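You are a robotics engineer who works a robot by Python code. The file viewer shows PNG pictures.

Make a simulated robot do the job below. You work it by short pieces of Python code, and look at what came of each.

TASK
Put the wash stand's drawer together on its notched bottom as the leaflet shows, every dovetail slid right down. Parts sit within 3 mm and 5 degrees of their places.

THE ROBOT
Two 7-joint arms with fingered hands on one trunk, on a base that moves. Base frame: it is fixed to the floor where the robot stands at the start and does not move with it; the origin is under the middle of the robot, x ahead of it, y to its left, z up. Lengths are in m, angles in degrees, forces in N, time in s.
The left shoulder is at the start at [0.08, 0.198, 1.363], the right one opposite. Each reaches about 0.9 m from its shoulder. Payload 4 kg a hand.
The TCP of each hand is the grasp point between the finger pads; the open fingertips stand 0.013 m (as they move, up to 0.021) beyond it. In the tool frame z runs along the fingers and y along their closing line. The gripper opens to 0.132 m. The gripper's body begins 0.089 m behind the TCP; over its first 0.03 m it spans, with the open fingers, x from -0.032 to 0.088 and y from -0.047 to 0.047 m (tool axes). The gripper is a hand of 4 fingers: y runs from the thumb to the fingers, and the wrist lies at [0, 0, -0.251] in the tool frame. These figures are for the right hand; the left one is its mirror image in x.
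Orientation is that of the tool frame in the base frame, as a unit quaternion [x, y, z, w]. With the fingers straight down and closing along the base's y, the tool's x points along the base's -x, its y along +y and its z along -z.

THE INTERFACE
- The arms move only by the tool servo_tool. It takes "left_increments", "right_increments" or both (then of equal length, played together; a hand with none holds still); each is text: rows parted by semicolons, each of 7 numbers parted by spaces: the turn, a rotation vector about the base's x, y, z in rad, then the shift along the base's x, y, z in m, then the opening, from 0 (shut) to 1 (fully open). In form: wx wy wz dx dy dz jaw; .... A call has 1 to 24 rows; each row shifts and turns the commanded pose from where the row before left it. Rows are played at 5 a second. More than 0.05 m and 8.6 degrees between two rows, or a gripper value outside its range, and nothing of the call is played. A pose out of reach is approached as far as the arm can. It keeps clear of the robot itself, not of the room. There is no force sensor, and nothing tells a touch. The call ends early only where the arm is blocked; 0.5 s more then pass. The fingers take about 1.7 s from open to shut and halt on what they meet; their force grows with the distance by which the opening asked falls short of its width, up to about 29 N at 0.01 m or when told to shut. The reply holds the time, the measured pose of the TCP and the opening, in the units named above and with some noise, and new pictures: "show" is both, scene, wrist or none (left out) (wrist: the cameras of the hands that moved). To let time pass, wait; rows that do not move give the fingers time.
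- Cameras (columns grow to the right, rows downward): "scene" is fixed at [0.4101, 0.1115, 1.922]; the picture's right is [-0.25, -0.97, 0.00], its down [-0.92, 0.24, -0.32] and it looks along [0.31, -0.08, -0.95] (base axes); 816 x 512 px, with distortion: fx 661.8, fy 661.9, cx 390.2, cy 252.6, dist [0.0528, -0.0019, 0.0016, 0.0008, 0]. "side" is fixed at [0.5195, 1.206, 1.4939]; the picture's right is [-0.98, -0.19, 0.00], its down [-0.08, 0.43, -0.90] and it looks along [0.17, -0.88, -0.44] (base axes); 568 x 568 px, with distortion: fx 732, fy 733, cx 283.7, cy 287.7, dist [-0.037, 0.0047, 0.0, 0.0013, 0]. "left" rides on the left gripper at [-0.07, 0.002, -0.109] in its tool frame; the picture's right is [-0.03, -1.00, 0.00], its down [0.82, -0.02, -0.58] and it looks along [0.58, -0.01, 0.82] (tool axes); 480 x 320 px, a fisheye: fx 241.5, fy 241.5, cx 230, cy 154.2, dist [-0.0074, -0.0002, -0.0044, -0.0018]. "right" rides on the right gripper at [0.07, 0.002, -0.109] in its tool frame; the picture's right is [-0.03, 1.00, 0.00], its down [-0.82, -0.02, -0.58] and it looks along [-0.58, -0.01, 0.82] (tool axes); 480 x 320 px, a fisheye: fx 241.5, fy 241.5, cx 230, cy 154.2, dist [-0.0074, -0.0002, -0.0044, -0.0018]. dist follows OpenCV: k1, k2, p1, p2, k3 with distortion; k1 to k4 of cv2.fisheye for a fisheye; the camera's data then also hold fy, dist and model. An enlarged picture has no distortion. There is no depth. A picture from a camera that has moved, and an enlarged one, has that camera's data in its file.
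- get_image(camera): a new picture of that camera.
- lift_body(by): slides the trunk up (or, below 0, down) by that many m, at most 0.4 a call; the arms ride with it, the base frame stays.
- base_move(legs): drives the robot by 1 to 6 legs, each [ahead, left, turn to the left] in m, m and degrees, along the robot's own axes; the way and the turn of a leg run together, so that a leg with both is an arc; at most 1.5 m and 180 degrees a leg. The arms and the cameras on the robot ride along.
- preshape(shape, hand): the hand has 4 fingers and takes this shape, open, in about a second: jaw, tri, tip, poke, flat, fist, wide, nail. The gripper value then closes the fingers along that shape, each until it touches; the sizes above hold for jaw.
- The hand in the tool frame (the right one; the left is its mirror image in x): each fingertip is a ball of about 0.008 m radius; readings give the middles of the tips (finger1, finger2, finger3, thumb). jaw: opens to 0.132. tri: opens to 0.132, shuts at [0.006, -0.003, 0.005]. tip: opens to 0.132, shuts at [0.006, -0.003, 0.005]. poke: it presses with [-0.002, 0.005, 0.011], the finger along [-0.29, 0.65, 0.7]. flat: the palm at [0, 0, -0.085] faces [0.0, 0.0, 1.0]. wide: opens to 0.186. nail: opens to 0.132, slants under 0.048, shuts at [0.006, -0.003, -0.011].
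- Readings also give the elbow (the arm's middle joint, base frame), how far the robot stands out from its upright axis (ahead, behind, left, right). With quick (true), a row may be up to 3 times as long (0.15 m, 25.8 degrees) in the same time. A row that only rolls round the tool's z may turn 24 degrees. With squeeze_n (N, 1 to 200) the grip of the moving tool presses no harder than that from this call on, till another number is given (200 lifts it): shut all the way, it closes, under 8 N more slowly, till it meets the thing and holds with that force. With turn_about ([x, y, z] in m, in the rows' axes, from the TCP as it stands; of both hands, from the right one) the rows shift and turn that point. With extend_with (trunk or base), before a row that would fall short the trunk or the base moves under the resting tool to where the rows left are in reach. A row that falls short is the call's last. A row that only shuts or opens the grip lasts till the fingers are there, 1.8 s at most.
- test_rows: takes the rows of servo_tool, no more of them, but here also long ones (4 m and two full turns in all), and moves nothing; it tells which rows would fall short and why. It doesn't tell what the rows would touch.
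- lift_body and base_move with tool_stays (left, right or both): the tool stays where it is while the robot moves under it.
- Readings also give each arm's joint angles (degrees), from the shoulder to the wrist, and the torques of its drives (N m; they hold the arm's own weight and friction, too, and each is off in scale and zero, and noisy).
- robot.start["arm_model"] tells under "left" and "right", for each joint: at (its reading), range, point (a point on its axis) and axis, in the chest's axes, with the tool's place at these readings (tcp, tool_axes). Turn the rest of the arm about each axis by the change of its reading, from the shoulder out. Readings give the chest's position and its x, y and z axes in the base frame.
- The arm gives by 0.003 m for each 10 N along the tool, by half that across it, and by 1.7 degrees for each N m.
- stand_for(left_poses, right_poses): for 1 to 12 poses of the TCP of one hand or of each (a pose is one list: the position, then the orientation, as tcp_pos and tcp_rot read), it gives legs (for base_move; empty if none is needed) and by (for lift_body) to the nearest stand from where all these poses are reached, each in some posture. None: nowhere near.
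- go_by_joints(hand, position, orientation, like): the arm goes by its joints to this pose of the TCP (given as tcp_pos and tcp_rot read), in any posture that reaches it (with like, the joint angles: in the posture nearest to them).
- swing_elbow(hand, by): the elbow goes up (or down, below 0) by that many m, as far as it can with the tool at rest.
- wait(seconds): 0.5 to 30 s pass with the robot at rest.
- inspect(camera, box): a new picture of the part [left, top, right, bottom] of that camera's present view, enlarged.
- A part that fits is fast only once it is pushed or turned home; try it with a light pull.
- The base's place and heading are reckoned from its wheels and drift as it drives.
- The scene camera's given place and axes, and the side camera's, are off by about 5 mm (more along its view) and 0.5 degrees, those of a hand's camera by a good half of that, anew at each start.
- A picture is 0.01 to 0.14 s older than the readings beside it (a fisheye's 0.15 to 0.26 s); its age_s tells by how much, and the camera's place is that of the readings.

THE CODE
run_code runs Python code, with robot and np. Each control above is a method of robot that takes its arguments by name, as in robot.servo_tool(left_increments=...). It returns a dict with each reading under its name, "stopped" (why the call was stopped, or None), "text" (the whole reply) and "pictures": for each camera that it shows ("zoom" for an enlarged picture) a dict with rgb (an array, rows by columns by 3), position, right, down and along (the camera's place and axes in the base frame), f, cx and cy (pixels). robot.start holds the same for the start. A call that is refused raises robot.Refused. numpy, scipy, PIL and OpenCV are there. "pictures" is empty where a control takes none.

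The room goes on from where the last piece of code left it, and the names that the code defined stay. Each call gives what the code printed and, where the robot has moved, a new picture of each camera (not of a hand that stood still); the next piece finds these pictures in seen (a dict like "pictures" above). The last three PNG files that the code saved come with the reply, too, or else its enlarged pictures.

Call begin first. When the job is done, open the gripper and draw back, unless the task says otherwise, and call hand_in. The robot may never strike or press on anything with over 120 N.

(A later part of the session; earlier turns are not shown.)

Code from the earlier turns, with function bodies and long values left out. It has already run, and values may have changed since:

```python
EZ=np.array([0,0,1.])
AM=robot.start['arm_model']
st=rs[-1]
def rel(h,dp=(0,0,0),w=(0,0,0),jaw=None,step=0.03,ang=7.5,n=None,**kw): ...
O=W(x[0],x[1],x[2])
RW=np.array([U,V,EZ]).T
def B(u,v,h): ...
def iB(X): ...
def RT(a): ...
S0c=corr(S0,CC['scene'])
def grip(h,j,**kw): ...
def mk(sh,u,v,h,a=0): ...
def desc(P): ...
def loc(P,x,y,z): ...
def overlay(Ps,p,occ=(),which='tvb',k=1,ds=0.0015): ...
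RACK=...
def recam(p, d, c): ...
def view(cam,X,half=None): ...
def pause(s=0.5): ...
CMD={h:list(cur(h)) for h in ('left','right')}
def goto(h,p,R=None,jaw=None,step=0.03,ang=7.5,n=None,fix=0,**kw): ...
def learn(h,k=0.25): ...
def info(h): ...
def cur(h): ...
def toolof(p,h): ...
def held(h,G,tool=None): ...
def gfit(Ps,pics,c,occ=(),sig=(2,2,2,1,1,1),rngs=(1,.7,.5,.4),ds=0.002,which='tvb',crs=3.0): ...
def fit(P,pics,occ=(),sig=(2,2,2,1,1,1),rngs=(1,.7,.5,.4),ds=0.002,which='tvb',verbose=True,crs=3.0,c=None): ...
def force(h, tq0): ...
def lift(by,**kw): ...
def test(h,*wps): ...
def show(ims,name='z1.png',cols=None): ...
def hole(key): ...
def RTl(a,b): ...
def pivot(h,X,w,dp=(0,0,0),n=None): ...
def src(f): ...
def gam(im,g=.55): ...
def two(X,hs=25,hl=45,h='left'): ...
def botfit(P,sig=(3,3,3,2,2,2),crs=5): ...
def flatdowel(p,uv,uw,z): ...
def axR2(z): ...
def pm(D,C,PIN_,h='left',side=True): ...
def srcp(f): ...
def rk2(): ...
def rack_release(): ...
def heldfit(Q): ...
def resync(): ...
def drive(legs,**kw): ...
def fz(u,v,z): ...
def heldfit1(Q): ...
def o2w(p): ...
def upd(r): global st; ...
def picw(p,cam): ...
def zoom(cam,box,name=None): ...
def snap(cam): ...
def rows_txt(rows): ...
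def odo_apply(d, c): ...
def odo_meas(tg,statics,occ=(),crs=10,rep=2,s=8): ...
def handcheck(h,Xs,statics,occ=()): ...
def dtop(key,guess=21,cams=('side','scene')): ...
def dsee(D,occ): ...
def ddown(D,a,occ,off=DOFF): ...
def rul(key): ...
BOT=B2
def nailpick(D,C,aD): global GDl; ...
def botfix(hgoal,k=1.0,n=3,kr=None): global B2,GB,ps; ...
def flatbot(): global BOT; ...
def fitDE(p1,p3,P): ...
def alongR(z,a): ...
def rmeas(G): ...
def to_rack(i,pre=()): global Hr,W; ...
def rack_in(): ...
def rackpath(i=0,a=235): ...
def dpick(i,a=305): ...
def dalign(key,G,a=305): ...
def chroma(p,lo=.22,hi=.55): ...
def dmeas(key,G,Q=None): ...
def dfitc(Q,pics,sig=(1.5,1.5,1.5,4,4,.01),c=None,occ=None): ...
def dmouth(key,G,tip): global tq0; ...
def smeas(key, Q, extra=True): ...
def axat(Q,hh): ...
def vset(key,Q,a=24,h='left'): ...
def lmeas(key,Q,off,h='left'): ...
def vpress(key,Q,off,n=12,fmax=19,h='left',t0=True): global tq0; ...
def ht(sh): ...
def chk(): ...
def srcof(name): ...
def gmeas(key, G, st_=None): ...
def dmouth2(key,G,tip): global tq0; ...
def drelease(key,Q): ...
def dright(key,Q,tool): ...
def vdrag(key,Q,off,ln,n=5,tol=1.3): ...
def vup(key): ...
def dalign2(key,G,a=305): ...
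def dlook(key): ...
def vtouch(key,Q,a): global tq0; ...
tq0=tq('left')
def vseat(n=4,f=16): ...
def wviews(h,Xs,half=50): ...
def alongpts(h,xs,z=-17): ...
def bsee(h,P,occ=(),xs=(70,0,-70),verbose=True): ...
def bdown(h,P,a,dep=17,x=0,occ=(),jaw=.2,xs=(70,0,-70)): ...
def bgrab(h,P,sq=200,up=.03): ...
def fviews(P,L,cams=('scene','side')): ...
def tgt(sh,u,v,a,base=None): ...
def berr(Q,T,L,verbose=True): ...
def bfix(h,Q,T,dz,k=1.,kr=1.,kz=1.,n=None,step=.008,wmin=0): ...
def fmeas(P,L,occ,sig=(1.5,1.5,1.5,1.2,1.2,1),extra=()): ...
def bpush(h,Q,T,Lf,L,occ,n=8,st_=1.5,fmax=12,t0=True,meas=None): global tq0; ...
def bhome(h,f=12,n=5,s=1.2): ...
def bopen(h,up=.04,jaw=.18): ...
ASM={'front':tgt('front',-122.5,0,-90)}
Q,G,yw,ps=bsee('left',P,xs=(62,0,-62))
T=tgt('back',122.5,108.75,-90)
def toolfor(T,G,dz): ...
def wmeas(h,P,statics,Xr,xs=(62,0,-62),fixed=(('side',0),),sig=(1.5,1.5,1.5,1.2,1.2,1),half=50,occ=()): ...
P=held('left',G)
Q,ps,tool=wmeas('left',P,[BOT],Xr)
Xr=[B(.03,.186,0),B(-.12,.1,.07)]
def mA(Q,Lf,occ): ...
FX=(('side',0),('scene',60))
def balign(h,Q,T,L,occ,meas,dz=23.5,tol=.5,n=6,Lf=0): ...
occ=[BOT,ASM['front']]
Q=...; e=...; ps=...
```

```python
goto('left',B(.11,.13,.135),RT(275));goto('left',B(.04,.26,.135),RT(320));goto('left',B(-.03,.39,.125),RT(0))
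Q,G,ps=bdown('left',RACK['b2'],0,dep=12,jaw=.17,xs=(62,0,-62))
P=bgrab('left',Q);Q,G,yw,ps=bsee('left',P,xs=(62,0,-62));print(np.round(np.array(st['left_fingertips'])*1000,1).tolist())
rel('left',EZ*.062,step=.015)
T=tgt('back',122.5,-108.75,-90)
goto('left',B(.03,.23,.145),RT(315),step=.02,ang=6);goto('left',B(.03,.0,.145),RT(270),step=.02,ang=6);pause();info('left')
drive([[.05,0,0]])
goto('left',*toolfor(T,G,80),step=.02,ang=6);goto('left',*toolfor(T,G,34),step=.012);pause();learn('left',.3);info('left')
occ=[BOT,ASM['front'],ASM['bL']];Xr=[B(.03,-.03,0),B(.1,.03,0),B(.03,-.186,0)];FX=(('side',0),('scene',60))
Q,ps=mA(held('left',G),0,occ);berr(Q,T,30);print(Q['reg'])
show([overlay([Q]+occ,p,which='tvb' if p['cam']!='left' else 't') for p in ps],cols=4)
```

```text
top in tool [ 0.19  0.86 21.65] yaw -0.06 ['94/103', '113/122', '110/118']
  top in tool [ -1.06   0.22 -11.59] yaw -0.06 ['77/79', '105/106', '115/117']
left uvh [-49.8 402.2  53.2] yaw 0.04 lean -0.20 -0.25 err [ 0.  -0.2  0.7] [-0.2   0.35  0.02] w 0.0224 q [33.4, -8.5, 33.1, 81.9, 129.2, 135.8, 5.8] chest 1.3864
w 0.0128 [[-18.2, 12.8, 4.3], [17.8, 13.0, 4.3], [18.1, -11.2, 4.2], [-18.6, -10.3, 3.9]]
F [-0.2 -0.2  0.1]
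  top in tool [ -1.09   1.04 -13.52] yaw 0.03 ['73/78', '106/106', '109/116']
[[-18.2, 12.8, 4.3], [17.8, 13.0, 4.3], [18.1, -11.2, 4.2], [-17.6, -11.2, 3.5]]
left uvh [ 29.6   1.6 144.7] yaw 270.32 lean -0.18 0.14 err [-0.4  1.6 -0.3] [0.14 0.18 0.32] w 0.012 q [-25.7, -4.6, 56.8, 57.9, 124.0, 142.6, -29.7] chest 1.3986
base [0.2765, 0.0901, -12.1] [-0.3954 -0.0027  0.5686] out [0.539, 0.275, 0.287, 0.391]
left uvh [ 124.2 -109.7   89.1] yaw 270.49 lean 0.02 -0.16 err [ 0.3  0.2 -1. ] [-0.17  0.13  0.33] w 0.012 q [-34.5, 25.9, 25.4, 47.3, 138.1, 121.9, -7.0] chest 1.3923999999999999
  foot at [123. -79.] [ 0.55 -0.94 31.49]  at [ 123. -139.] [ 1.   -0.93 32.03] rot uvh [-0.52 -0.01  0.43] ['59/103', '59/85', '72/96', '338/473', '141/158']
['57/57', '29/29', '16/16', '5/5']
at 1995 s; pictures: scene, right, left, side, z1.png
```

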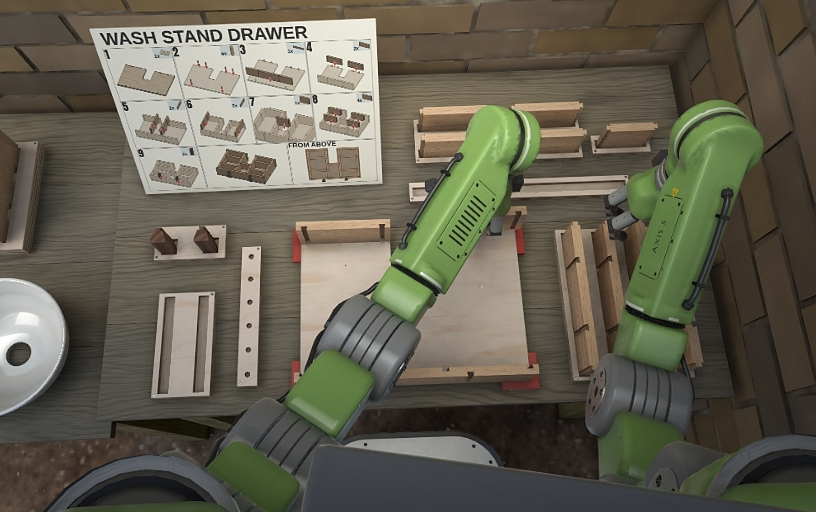

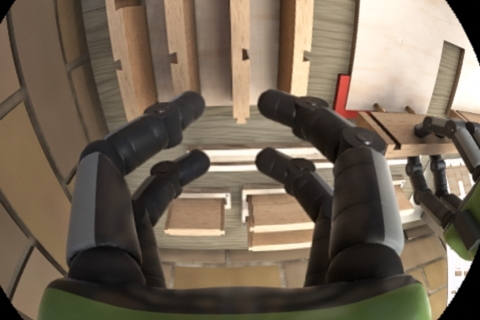

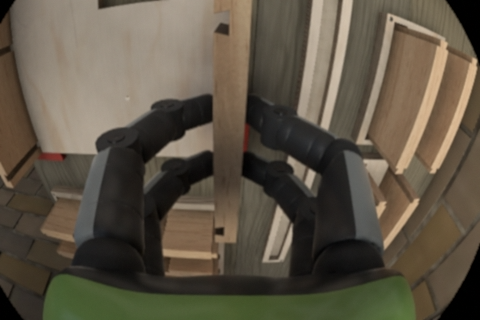

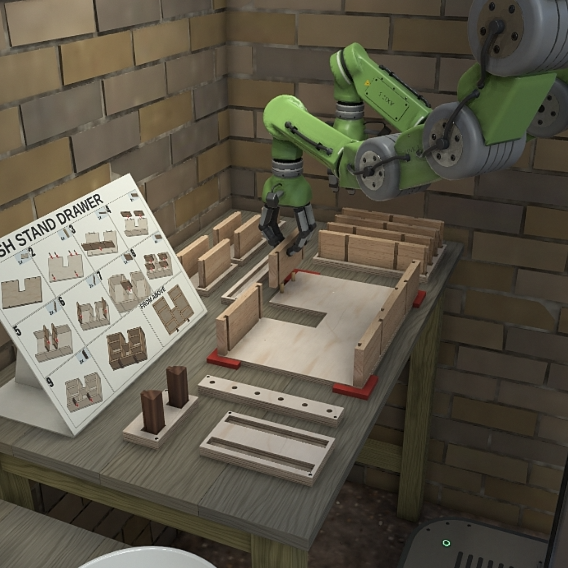

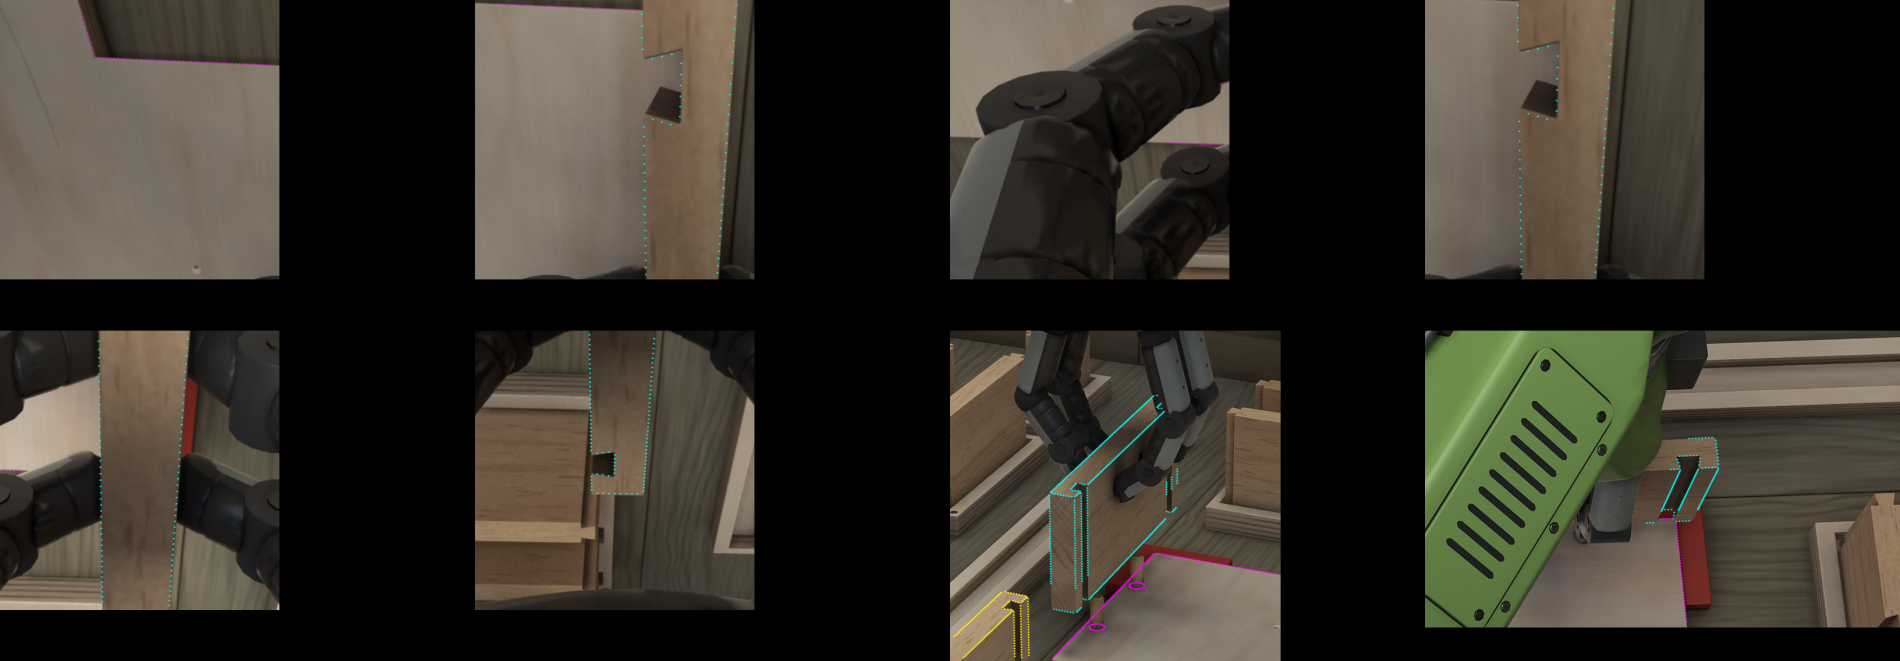

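```python
occ=[BOT,ASM['front'],ASM['bL']]+[RACK[k] for k in ('w1','w2','w3','d1','d2','d3','d4')];Xr=[B(.03,-.03,0),B(.28,-.09,.064),B(.03,-.186,0)]
Q,ps=mA(Q,0,occ);berr(Q,T,30);print(Q['reg'])
Q2=fit(Q,ps[-2:],occ=occ,verbose=False,crs=2);berr(Q2,T,30)
show([overlay([Q]+occ,p,which='tvb' if p['cam']!='left' else 't') for p in ps],cols=4)
```

```text
foot at [123. -79.] [ 0.53 -0.92 31.67]  at [ 123. -139.] [ 0.9  -0.91 32.32] rot uvh [-0.62 -0.15  0.35] ['80/102', '72/84', '83/97', '367/471', '155/158']
['57/57', '159/168', '142/148', '5/6', '16/16', '5/5', '57/68', '40/76']
  foot at [123. -79.] [ 0.46 -0.83 31.76]  at [ 123. -139.] [ 0.84 -0.83 32.41] rot uvh [-0.63 -0.19  0.37] ['272/348', '113/116']
at 1995 s; pictures: z1.png
```

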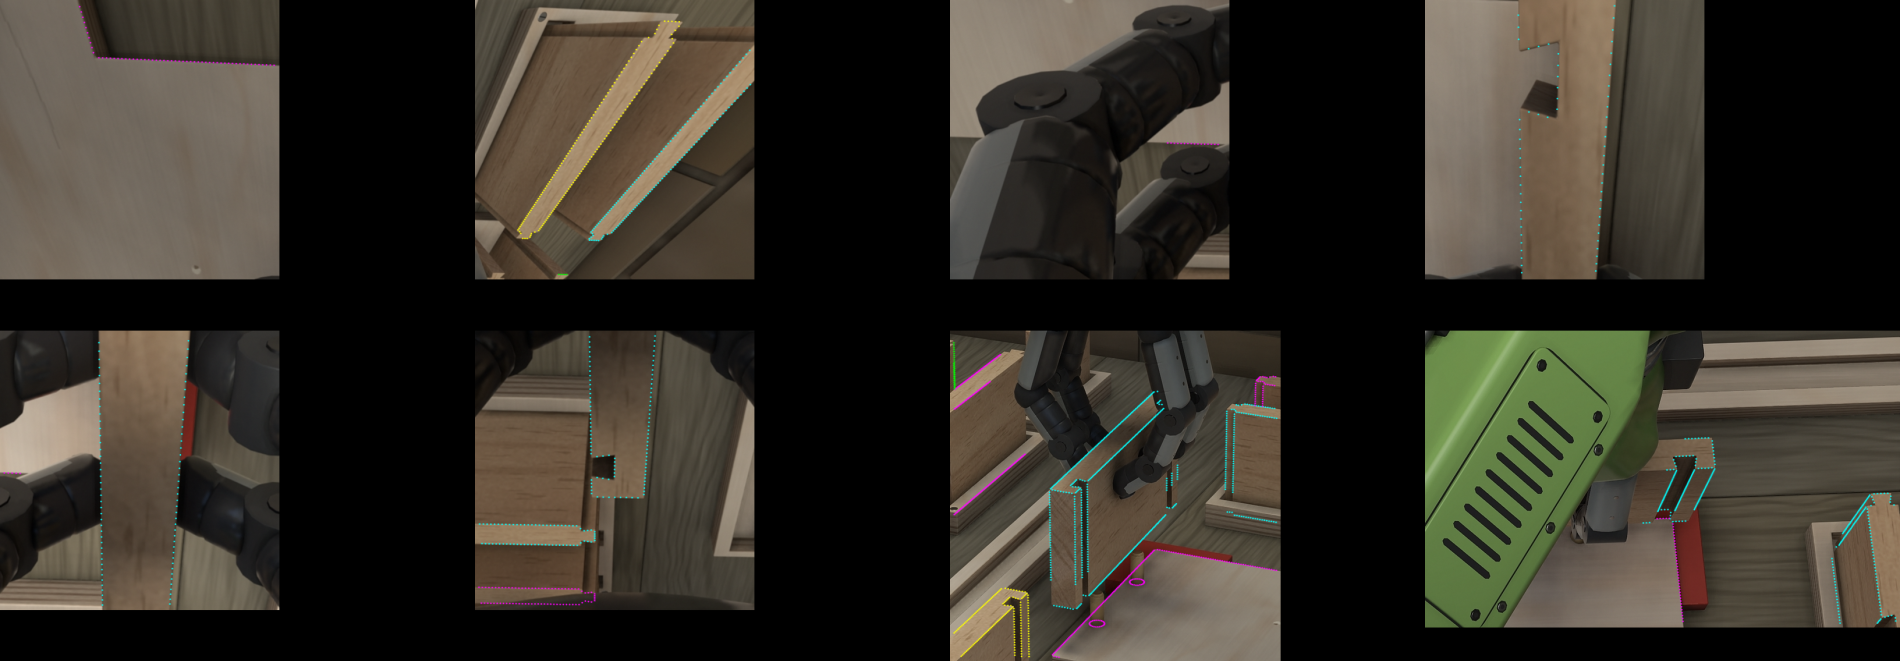

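```python
Q,ps,e,w=balign('left',Q,T,30,occ,mA)
if abs(e[:,:2]).max()<.9:
    Q,ps,e,w,F=bpush('left',Q,T,0,30,occ,n=9,fmax=8,meas=mA)
show([overlay([Q]+occ,p,which='tvb' if p['cam']!='left' else 't') for p in ps[-2:]],cols=2)
```

```text
foot at [123. -79.] [-0.3  -0.13 24.32]  at [ 123. -139.] [-0.45 -0.13 24.32] rot uvh [-0.   -0.1  -0.14] ['71/102', '81/84', '83/98', '363/469', '154/159']
F [ 0.3 -0.2 -0.1]  foot at [123. -79.] [ 0.08 -0.34 22.84]  at [ 123. -139.] [-0.19 -0.34 22.89] rot uvh [-0.04  0.01 -0.27] ['102/108', '68/84', '76/96', '331/473', '130/152']
F [ 0.1 -0.2 -0.1]  foot at [123. -79.] [ 0.16 -0.31 21.58]  at [ 123. -139.] [-0.3  -0.31 21.5 ] rot uvh [ 0.08  0.28 -0.44] ['81/109', '84/85', '78/96', '333/471', '147/156']
F [ 0.2 -0.2 -0.2]  foot at [123. -79.] [ 0.51 -0.39 20.19]  at [ 123. -139.] [ 0.05 -0.39 20.08] rot uvh [ 0.11  0.28 -0.44] ['76/109', '76/85', '74/96', '350/474', '143/153']
F [ 0.4 -0.3 -0.3]  foot at [123. -79.] [ 0.98 -0.54 18.13]  at [ 123. -139.] [ 0.56 -0.54 17.94] rot uvh [ 0.18  0.29 -0.4 ] ['61/109', '54/85', '68/96', '293/470', '126/152']
F [ 0.4 -0.  -0.3]  foot at [123. -79.] [ 0.14 -0.44 16.38]  at [ 123. -139.] [-0.32 -0.43 16.22] rot uvh [ 0.15  0.26 -0.44] ['100/109', '65/85', '81/96', '339/473', '134/148']
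F [ 0.3 -0.1 -0.3]  foot at [123. -79.] [ 0.32 -0.46 15.02]  at [ 123. -139.] [-0.14 -0.46 14.88] rot uvh [ 0.14  0.31 -0.44] ['89/109', '62/85', '81/96', '361/471', '141/149']
F [ 0.   0.2 -0. ]  foot at [123. -79.] [ 0.52 -0.44 12.91]  at [ 123. -139.] [ 0.07 -0.44 12.76] rot uvh [ 0.15  0.36 -0.43] ['101/109', '62/85', '83/96', '332/473', '136/149']
F [ 0.5 -0.   0.1]  foot at [123. -79.] [ 0.11 -0.44 11.13]  at [ 123. -139.] [-0.31 -0.44 11.01] rot uvh [ 0.11  0.15 -0.41] ['87/109', '59/86', '78/95', '350/468', '142/154']
F [0.1 0.3 0.2]  foot at [123. -79.] [ 0.52 -0.45  9.97]  at [ 123. -139.] [ 0.08 -0.45  9.85] rot uvh [ 0.12  0.27 -0.43] ['77/109', '79/85', '80/96', '359/471', '142/149']
at 2008 s; pictures: scene, left, side, z1.png
```

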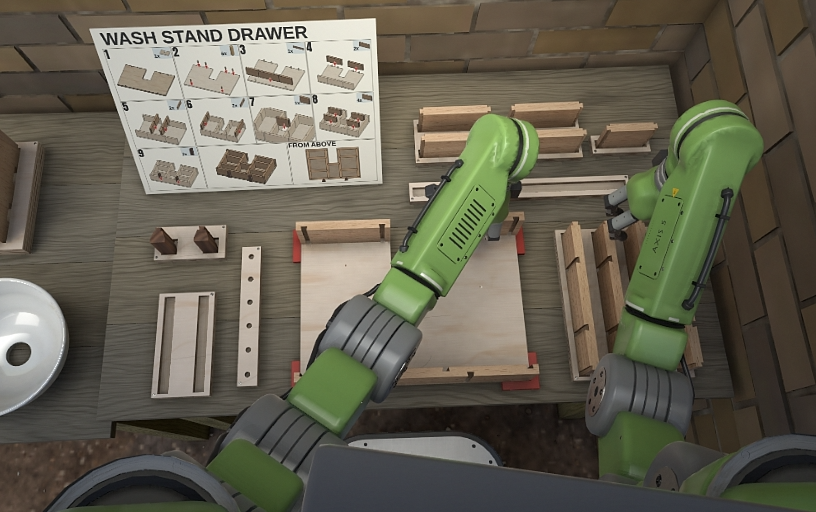

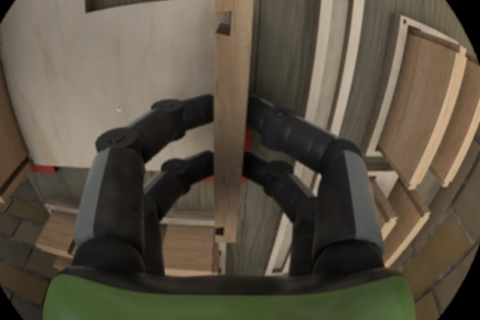

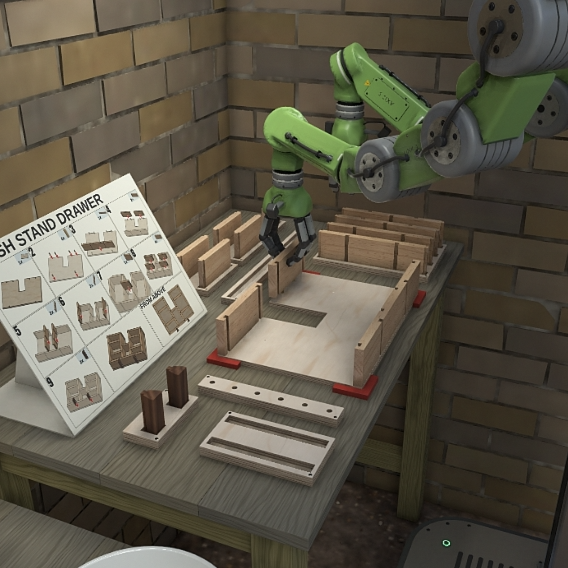

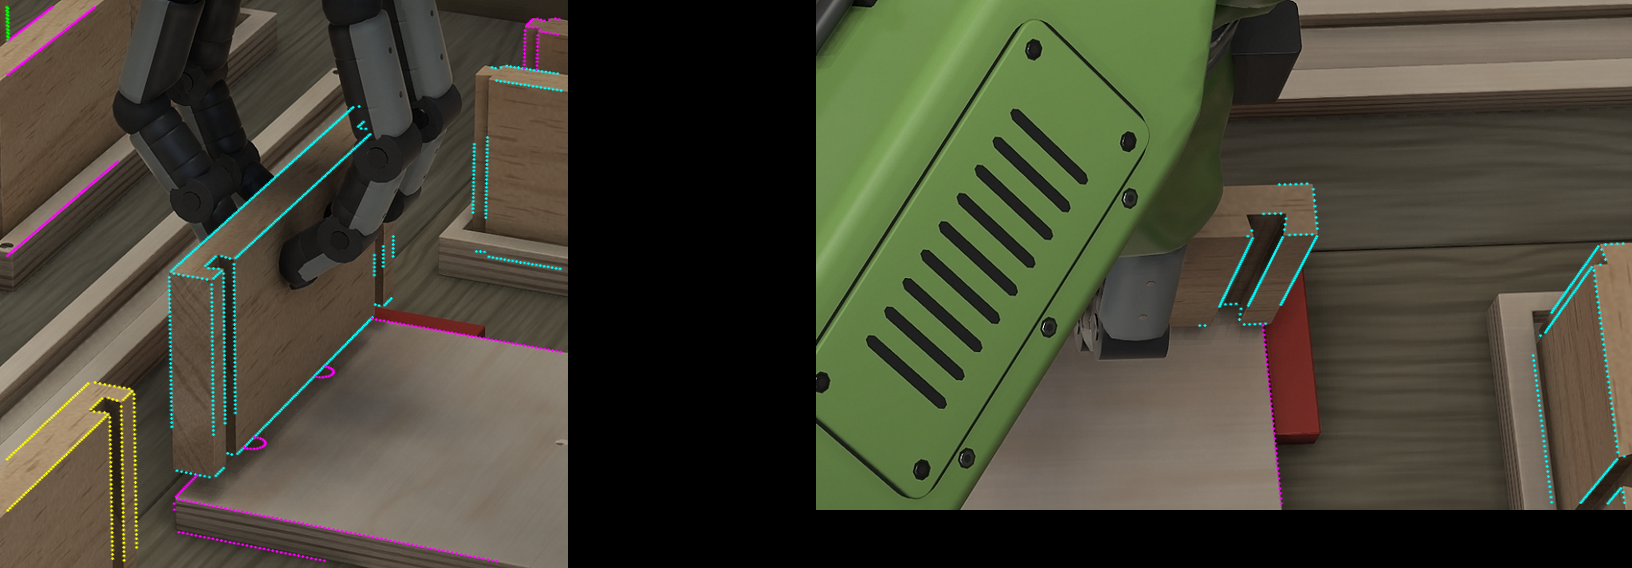

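```python
T2=dict(T);T2['t']=T['t']+RW@np.array([-.2,-.4,0])/1000
Q=bfix('left',Q,T2,8,k=.7,kr=.6,wmin=.3)
Q,ps,e,w,F=bpush('left',Q,T,0,30,occ,n=8,fmax=10,meas=mA,t0=False)
if e[:,2].max()<.6:
    tot=bhome('left',f=12);Q,ps=mA(Q,0,occ);e,w=berr(Q,T,30)
    rel('left',EZ*(tot+1)/1000,n=3);pause();print(force('left',tq0))
    bopen('left',.05,.17);Q,ps=mA(Q,0,occ);e,w=berr(Q,T,30);ASM['bR']=Q
    goto('left',B(.10,-.08,.135),RT(275));goto('left',B(.06,.25,.135),RT(330));goto('left',B(-.05,.5,.15),RT(45));goto('left',B(-.36,.60,.16),RT(90));pause()
show([overlay([Q]+occ,p,which='tvb' if p['cam']!='left' else 't') for p in ps[-2:]],cols=2)
```

```text
F [0.7 0.  0.4]  foot at [123. -79.] [ 0.06 -0.47  7.06]  at [ 123. -139.] [-0.3  -0.46  7.02] rot uvh [ 0.04 -0.   -0.34] ['71/109', '73/85', '71/97', '337/468', '144/157']
F [ 0.3 -0.1  0.1]  foot at [123. -79.] [-0.03 -0.38  4.26]  at [ 123. -139.] [-0.34 -0.38  4.17] rot uvh [ 0.09  0.19 -0.3 ] ['97/109', '69/87', '68/94', '340/465', '147/158']
F [ 0.  -0.1  0.1]  foot at [123. -79.] [ 0.06 -0.41  2.85]  at [ 123. -139.] [-0.31 -0.41  2.77] rot uvh [ 0.08  0.34 -0.35] ['98/109', '81/85', '68/97', '346/470', '138/158']
F [ 0.1 -0.1  0.1]  foot at [123. -79.] [ 0.22 -0.42  1.56]  at [ 123. -139.] [-0.14 -0.42  1.48] rot uvh [ 0.08  0.35 -0.34] ['91/109', '69/85', '69/96', '378/467', '151/156']
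F [-0.4  0.4  1.3]  foot at [123. -79.] [ 0.04 -0.46 -0.05]  at [ 123. -139.] [-0.32 -0.46 -0.01] rot uvh [-0.04  0.36 -0.34] ['104/109', '72/85', '82/96', '378/467', '153/157']
F [0.6 0.8 4.3]
F [-0.2 -0.1  7.5]
F [-2.4  0.2  9.8]
F [-3.8  3.5 12.7]
  foot at [123. -79.] [ 0.01 -0.47 -0.11]  at [ 123. -139.] [-0.3  -0.47 -0.11] rot uvh [-0.    0.34 -0.3 ] ['71/109', '60/84', '67/97', '368/465', '148/153']
[0.1102 0.2462 0.342 ]
  foot at [123. -79.] [-0.22 -0.22 -0.02]  at [ 123. -139.] [-0.41 -0.22  0.03] rot uvh [-0.05  0.05 -0.19] ['124/131', '102/102', '98/101', '427/535', '145/158']
at 2036 s; pictures: scene, left, side, z1.png
```

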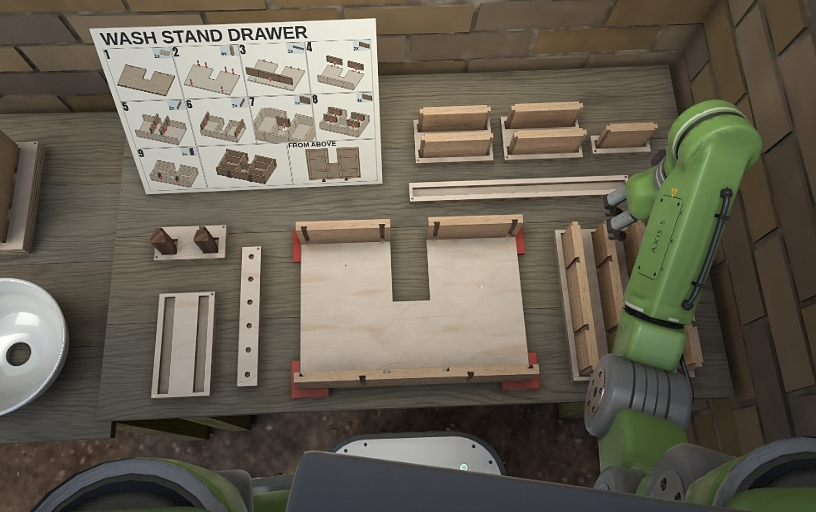

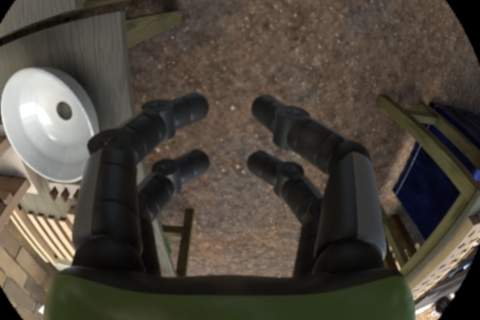

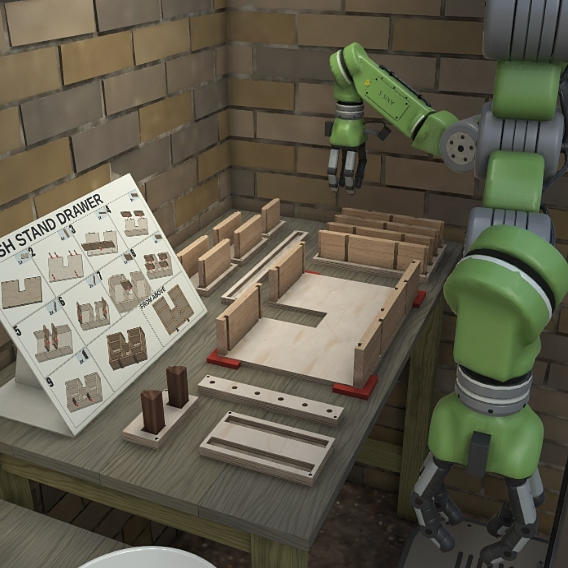

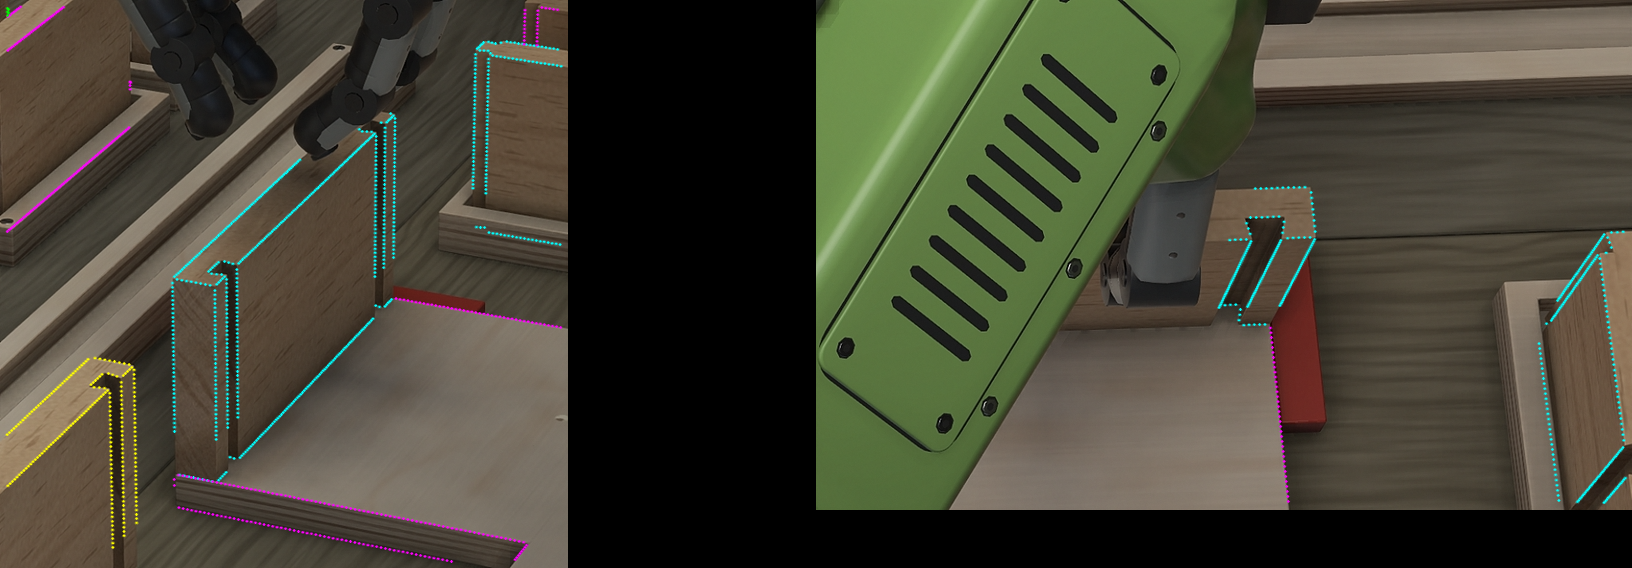

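```python
goto('left',B(-.43,.60,.16),RT(90));pause()
def asmviews():
    return [view('scene',B(u,v,.05)) for u in (-.11,0,.11) for v in (-.115,.115)]+[view('side',B(u,v,.04)) for u in (-.11,0,.11) for v in (-.13,0,.13)]
def refit(ps,keys=None,sig=(.7,.7,.5,.5,.5,.5),bot=True):
    global BOT
    if bot:
        P=fit(BOT,ps,occ=list(ASM.values()),which='t',sig=(1,1,.1,.02,.02,.5),crs=0,verbose=False);BOT=mk('bottom',*iB(P['t'])[:2]*1000,0,np.degrees(np.arctan2(*(P['R'][:,0]@RW)[1::-1])));print('BOT',desc(BOT))
    for k in keys or ASM:
        Q=fit(ASM[k],ps,occ=[BOT]+[ASM[j] for j in ASM if j!=k],sig=sig,crs=0,verbose=False,rngs=(.8,.5,.4,.3));ASM[k]=Q
        n=np.array([[int(x) for x in s.split('/')] for s in Q['inl']]).sum(0);print(k,desc(Q),n)
ps=asmviews();refit(ps)
for v in (172.5,45,-45,-172.5):
    f=iB(loc(ASM['front'],-v,7.38,0))*1000;b=ASM['bL' if v>0 else 'bR'];g=iB(loc(b,-(v-np.sign(v)*108.75),-7.38,0))*1000
    print(v,np.round(f,2),np.round(g,2),'gap %.2f'%(g[0]-f[0]))
print(AM['right']['range'])
show([overlay(list(ASM.values()),p,occ=[BOT]) for p in ps[:2]+ps[4:6]],cols=2)
```

```text
BOT top uvh [ 0.06 -0.24  0.  ] yaw 0.01 zlean(u,v) 0.00 0.00
front top uvh [-122.32    0.27   69.83] yaw -90.09 zlean(u,v) 0.26 -0.07 [2075 2572]
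bL top uvh [122.44 108.32  70.11] yaw -90.22 zlean(u,v) -0.07 0.05 [1306 1344]
bR top uvh [ 122.42 -108.96   70.16] yaw -90.19 zlean(u,v) -0.08 0.03 [1584 1693]
172.5 [-114.66  172.76   70.02] [115.3  172.1   70.04] gap 229.96
45 [-114.87   45.26   69.86] [114.82  44.6   70.16] gap 229.69
-45 [-115.01  -44.74   69.74] [115.25 -45.19  70.12] gap 230.26
-172.5 [-115.22 -172.24   69.58] [ 114.82 -172.68   70.18] gap 230.04
[[-107.0, 107.0], [-66.0, 124.0], [-26.0, 95.0], [2.0, 147.0], [-164.0, 164.0], [-164.0, 164.0], [-172.0, 172.0]]
at 2038 s; pictures: scene, left, side, z1.png
```

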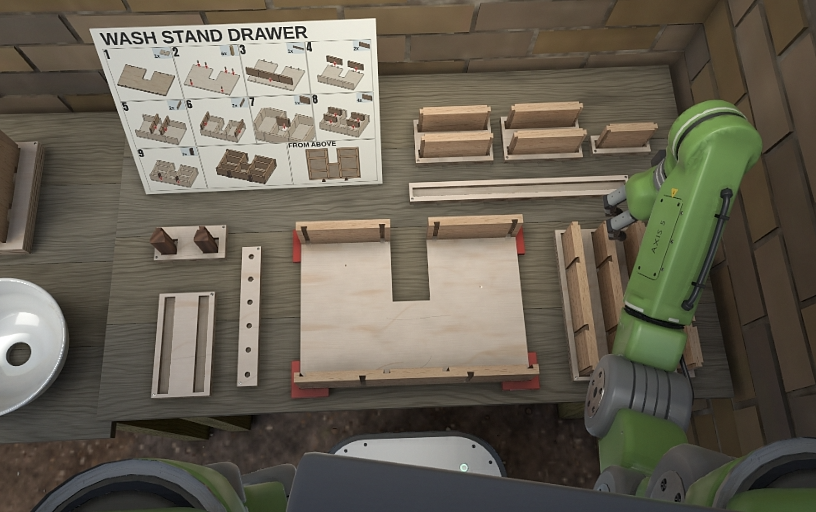

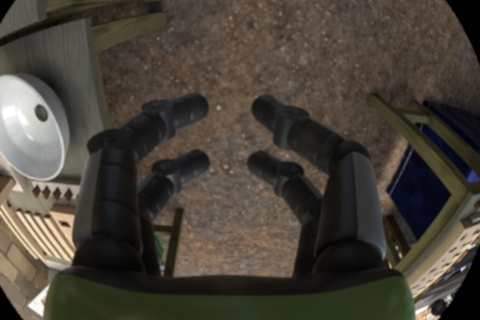

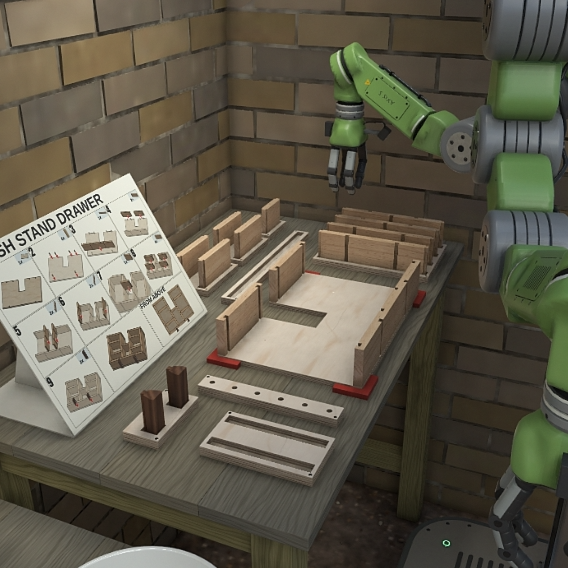

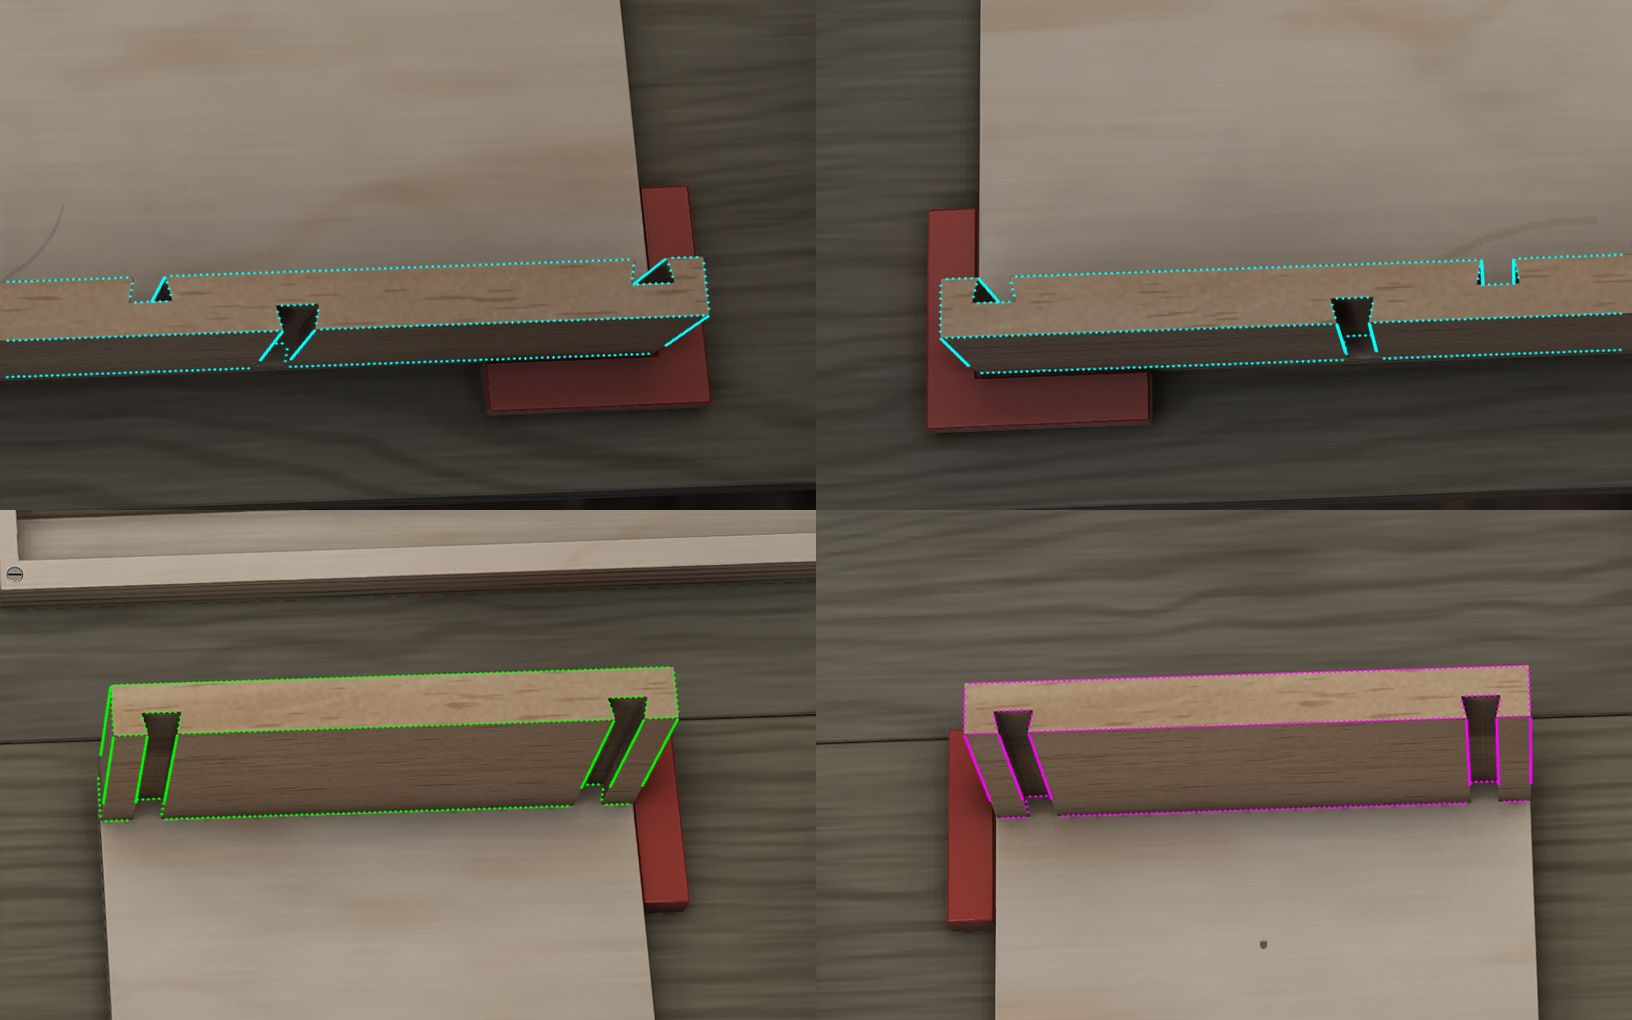

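```python
grip('right',.17);goto('right',B(0,-.35,.13),RT(180));pause();resync()
def odo(h,Xs,statics,crs=6):
    resync();d,ps=odo_meas([(h,X) for X in Xs],statics,rep=1,crs=crs);odo_apply(d,O);return d
WS=[RACK[k] for k in ('w1','w2','w3','w4')]
odo('right',[B(-.06,-.30,.064),B(-.06,-.40,.064),B(.1,-.35,.064),B(-.1,-.17,.07),B(.12,-.15,.07)],WS+[BOT]+list(ASM.values()))
print(test('right',(B(-.005,-.428,.115),RT(180)),(B(-.005,-.428,.056),RT(180))))
goto('right',B(-.005,-.428,.125),RT(180));pause();print(st['stands out'],iB(np.array(st['right_elbow'])))
```

```text
seems moved [-0.22  0.9  -0.63] [-0.023 -0.039  0.033] ['109/115', '101/107', '2/6', '95/109', '84/120', '47/57', '48/60', '136/167', '137/160', '69/85', '55/68', '96/100']
test right [  -5. -428.   56.] every row is in reach
True
[0.45, 0.275, 0.657, 0.485] [-0.2416 -0.2562  0.2842]
at 2047 s; pictures: scene, right, side, 4513_zoom.png, 4514_zoom.png, 4515_zoom.png
```

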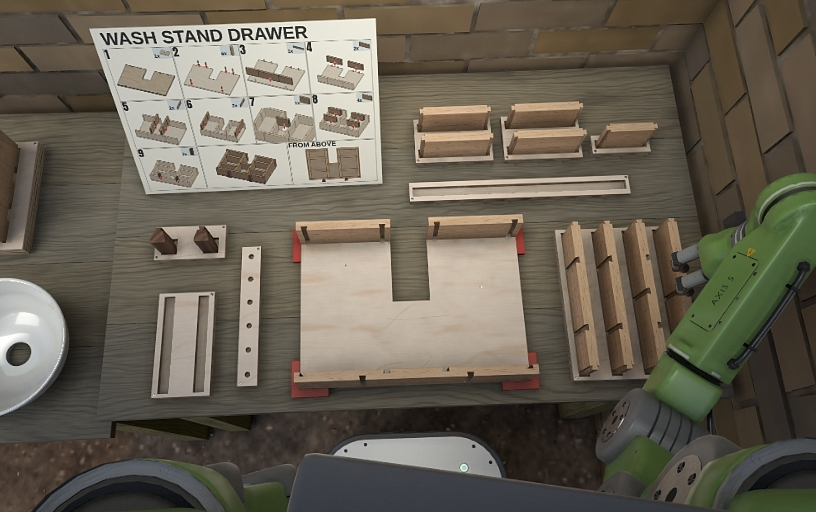

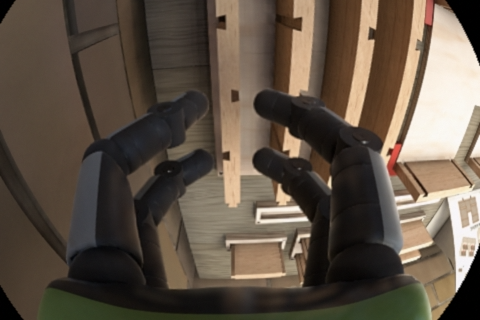

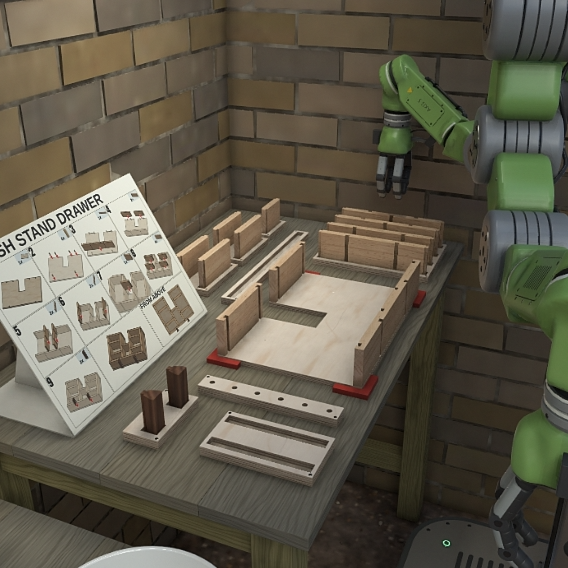

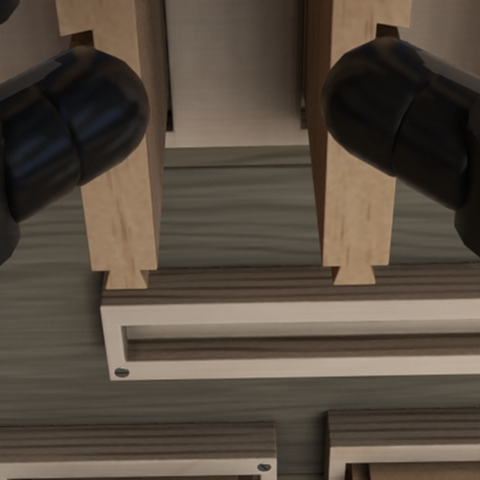

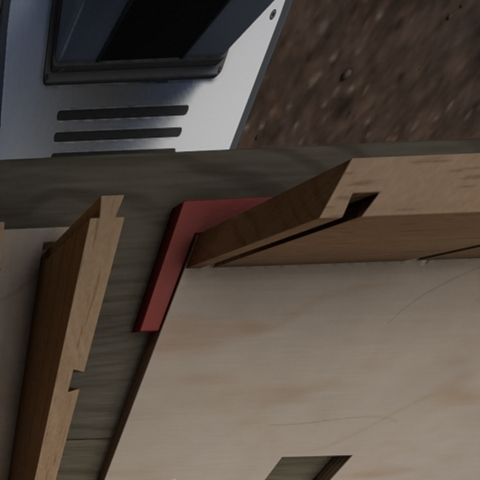

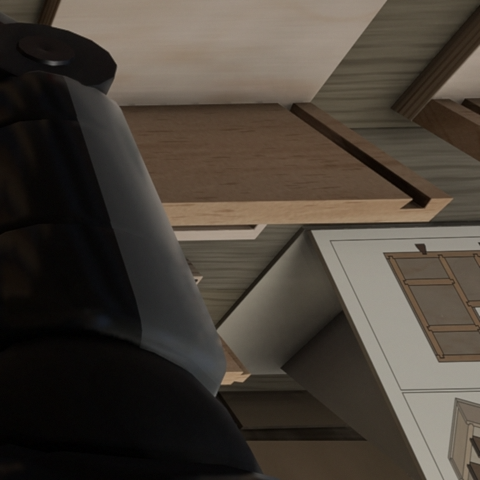

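```python
Q,G,ps=bdown('right',RACK['w4'],180,dep=8,jaw=.17,occ=[RACK['w3']],xs=(62,0,-70));print(st['stands out'])
i0=[overlay([Q],p,which='t') for p in ps]
P=bgrab('right',Q);Q,G,yw,ps=bsee('right',P,xs=(62,0,-70));print(np.round(np.array(st['right_fingertips'])*1000,1).tolist())
rel('right',EZ*.068,step=.015);pause();info('right')
goto('right',B(0,-.25,.155),RT(180),step=.02);pause()
P=held('right',G);ps=[view('side',loc(P,x,0,-55),20) for x in (-115,115)]
show(i0+[p['rgb'] for p in ps],cols=5)
```

```text
top in tool [ 0.4   0.08 22.54] yaw 0.05 ['100/101', '122/123', '171/171']
  top in tool [-0.92 -1.06 -8.51] yaw 0.02 ['78/78', '104/109', '172/173']
  top in tool [ 0.08  0.21 -7.84] yaw 0.03 ['79/79', '107/109', '171/171']
right uvh [  -4.1 -427.6   55.9] yaw 180.13 lean -0.01 0.11 err [ 0.3  1.3 -0.2] [0.08 0.01 0.14] w 0.0222 q [36.0, -1.5, 22.0, 88.0, 126.8, 139.2, 0.5] chest 1.3878999999999997
[0.447, 0.275, 0.655, 0.486]
w 0.0108 [[17.5, 13.1, 5.3], [-18.9, 11.8, 5.0], [-18.4, -11.8, 4.1], [18.4, -11.2, 4.1]]
F [-0.7  0.4  0.5]
  top in tool [ 0.17  0.6  -9.15] yaw 0.50 ['73/78', '102/108', '172/173']
[[17.5, 13.1, 5.3], [-18.9, 11.8, 5.0], [-18.4, -11.8, 4.1], [19.0, -11.0, 4.1]]
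right uvh [  -3.8 -428.8  154.5] yaw 180.13 lean -0.01 0.11 err [0.7 0.1 0.4] [0.08 0.01 0.14] w 0.0108 q [36.0, -10.3, 47.8, 79.4, 110.0, 159.5, -16.3] chest 1.4064999999999999
at 2063 s; pictures: scene, right, side, z1.png
```

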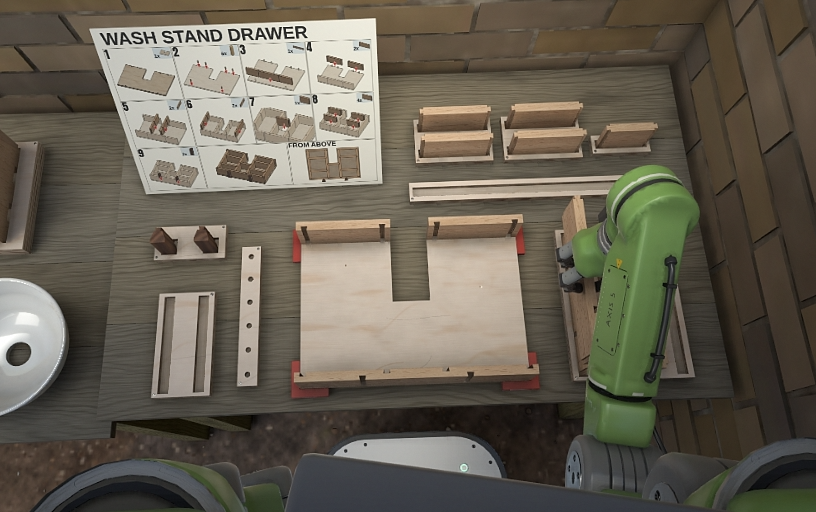

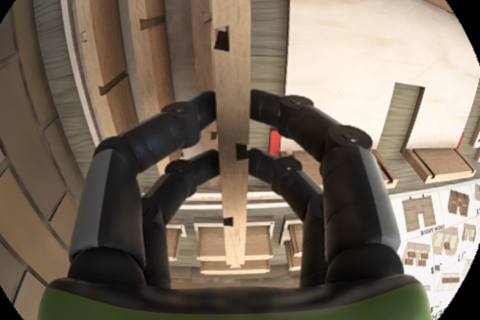

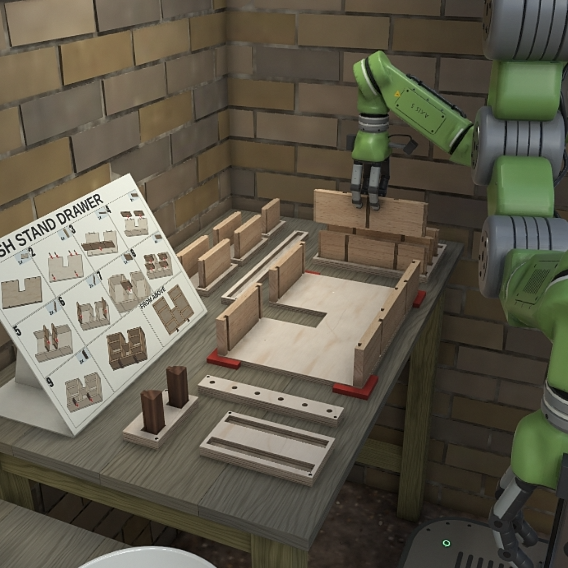

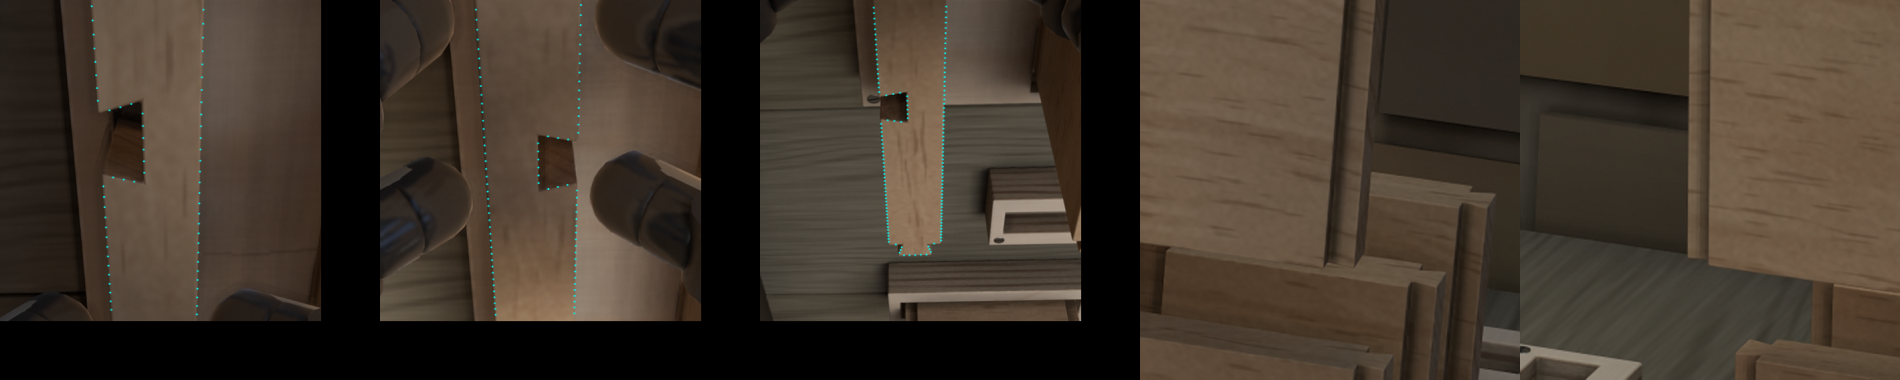

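```python
lift(.04)
def wtgt(sh,v,flip):
    f=loc(ASM['front'],-v,7.38,0);b=ASM['bL' if v>0 else 'bR'];g=loc(b,-(v-np.sign(v)*108.75),-7.38,0)
    c=iB((f+g)/2)*1000;dd=(g-f)@RW;return mk(sh,c[0],c[1],70,np.degrees(np.arctan2(dd[1],dd[0]))+180*flip)
T=wtgt('inner',-45,0);print(desc(T),iB(np.array(S0c['position'])))
goto('right',*toolfor(T,G,100),step=.02);goto('right',*toolfor(T,G,76),step=.008);pause();learn('right',.3);info('right')
HND='right';XS=(62,0,-80)
def mB(Q,Lf,occ):
    Q,ps,tool=wmeas(HND,Q,occ,Xr,fixed=FX,xs=XS);return Q,ps
occ=[BOT]+list(ASM.values());Xr=[B(-.115,-.045,.07),B(.12,-.10,.07),B(.12,.07,.07)];FX=(('side',-85),('side',85),('scene',-90),('scene',90))
Q,ps=mB(held('right',G),0,occ);berr(Q,T,118);print(Q['reg'])
def ov(Q,ps,occ): return [overlay([Q]+occ[1:],p,occ=occ[:1],which='tvb' if p['cam'] in('side','scene') else 't') for p in ps]
ims=ov(Q,ps,occ);show(ims[:6],cols=3);show(ims[6:],'z2.png',cols=2)
```

```text
! right hand out of reach, approached as far as the arm can: row 1
trunk 1.4259999999999997
top uvh [  0.12 -44.96  70.  ] yaw -0.11 zlean(u,v) 0.00 0.00 [-0.2655  0.0441  1.0829]
right uvh [ -0.2 -45.5 139.2] yaw 180.00 lean 0.41 0.50 err [-0.3 -0.   1.7] [-0.05 -0.18 -0.28] w 0.0106 q [-25.7, -19.4, 46.8, 84.3, 123.0, 144.4, 58.3] chest 1.4327
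  foot at [-118.  -45.] [-0.6  -0.4  78.01]  at [118. -45.] [-0.6  -0.09 79.5 ] rot uvh [-0.37 -0.36  0.07] ['67/104', '57/95', '124/138', '260/360', '255/326', '185/272']
['26/26', '45/45', '8/8', '30/30', '19/19', '45/45']
at 2069 s; pictures: scene, right, left, side, z1.png, z2.png
```

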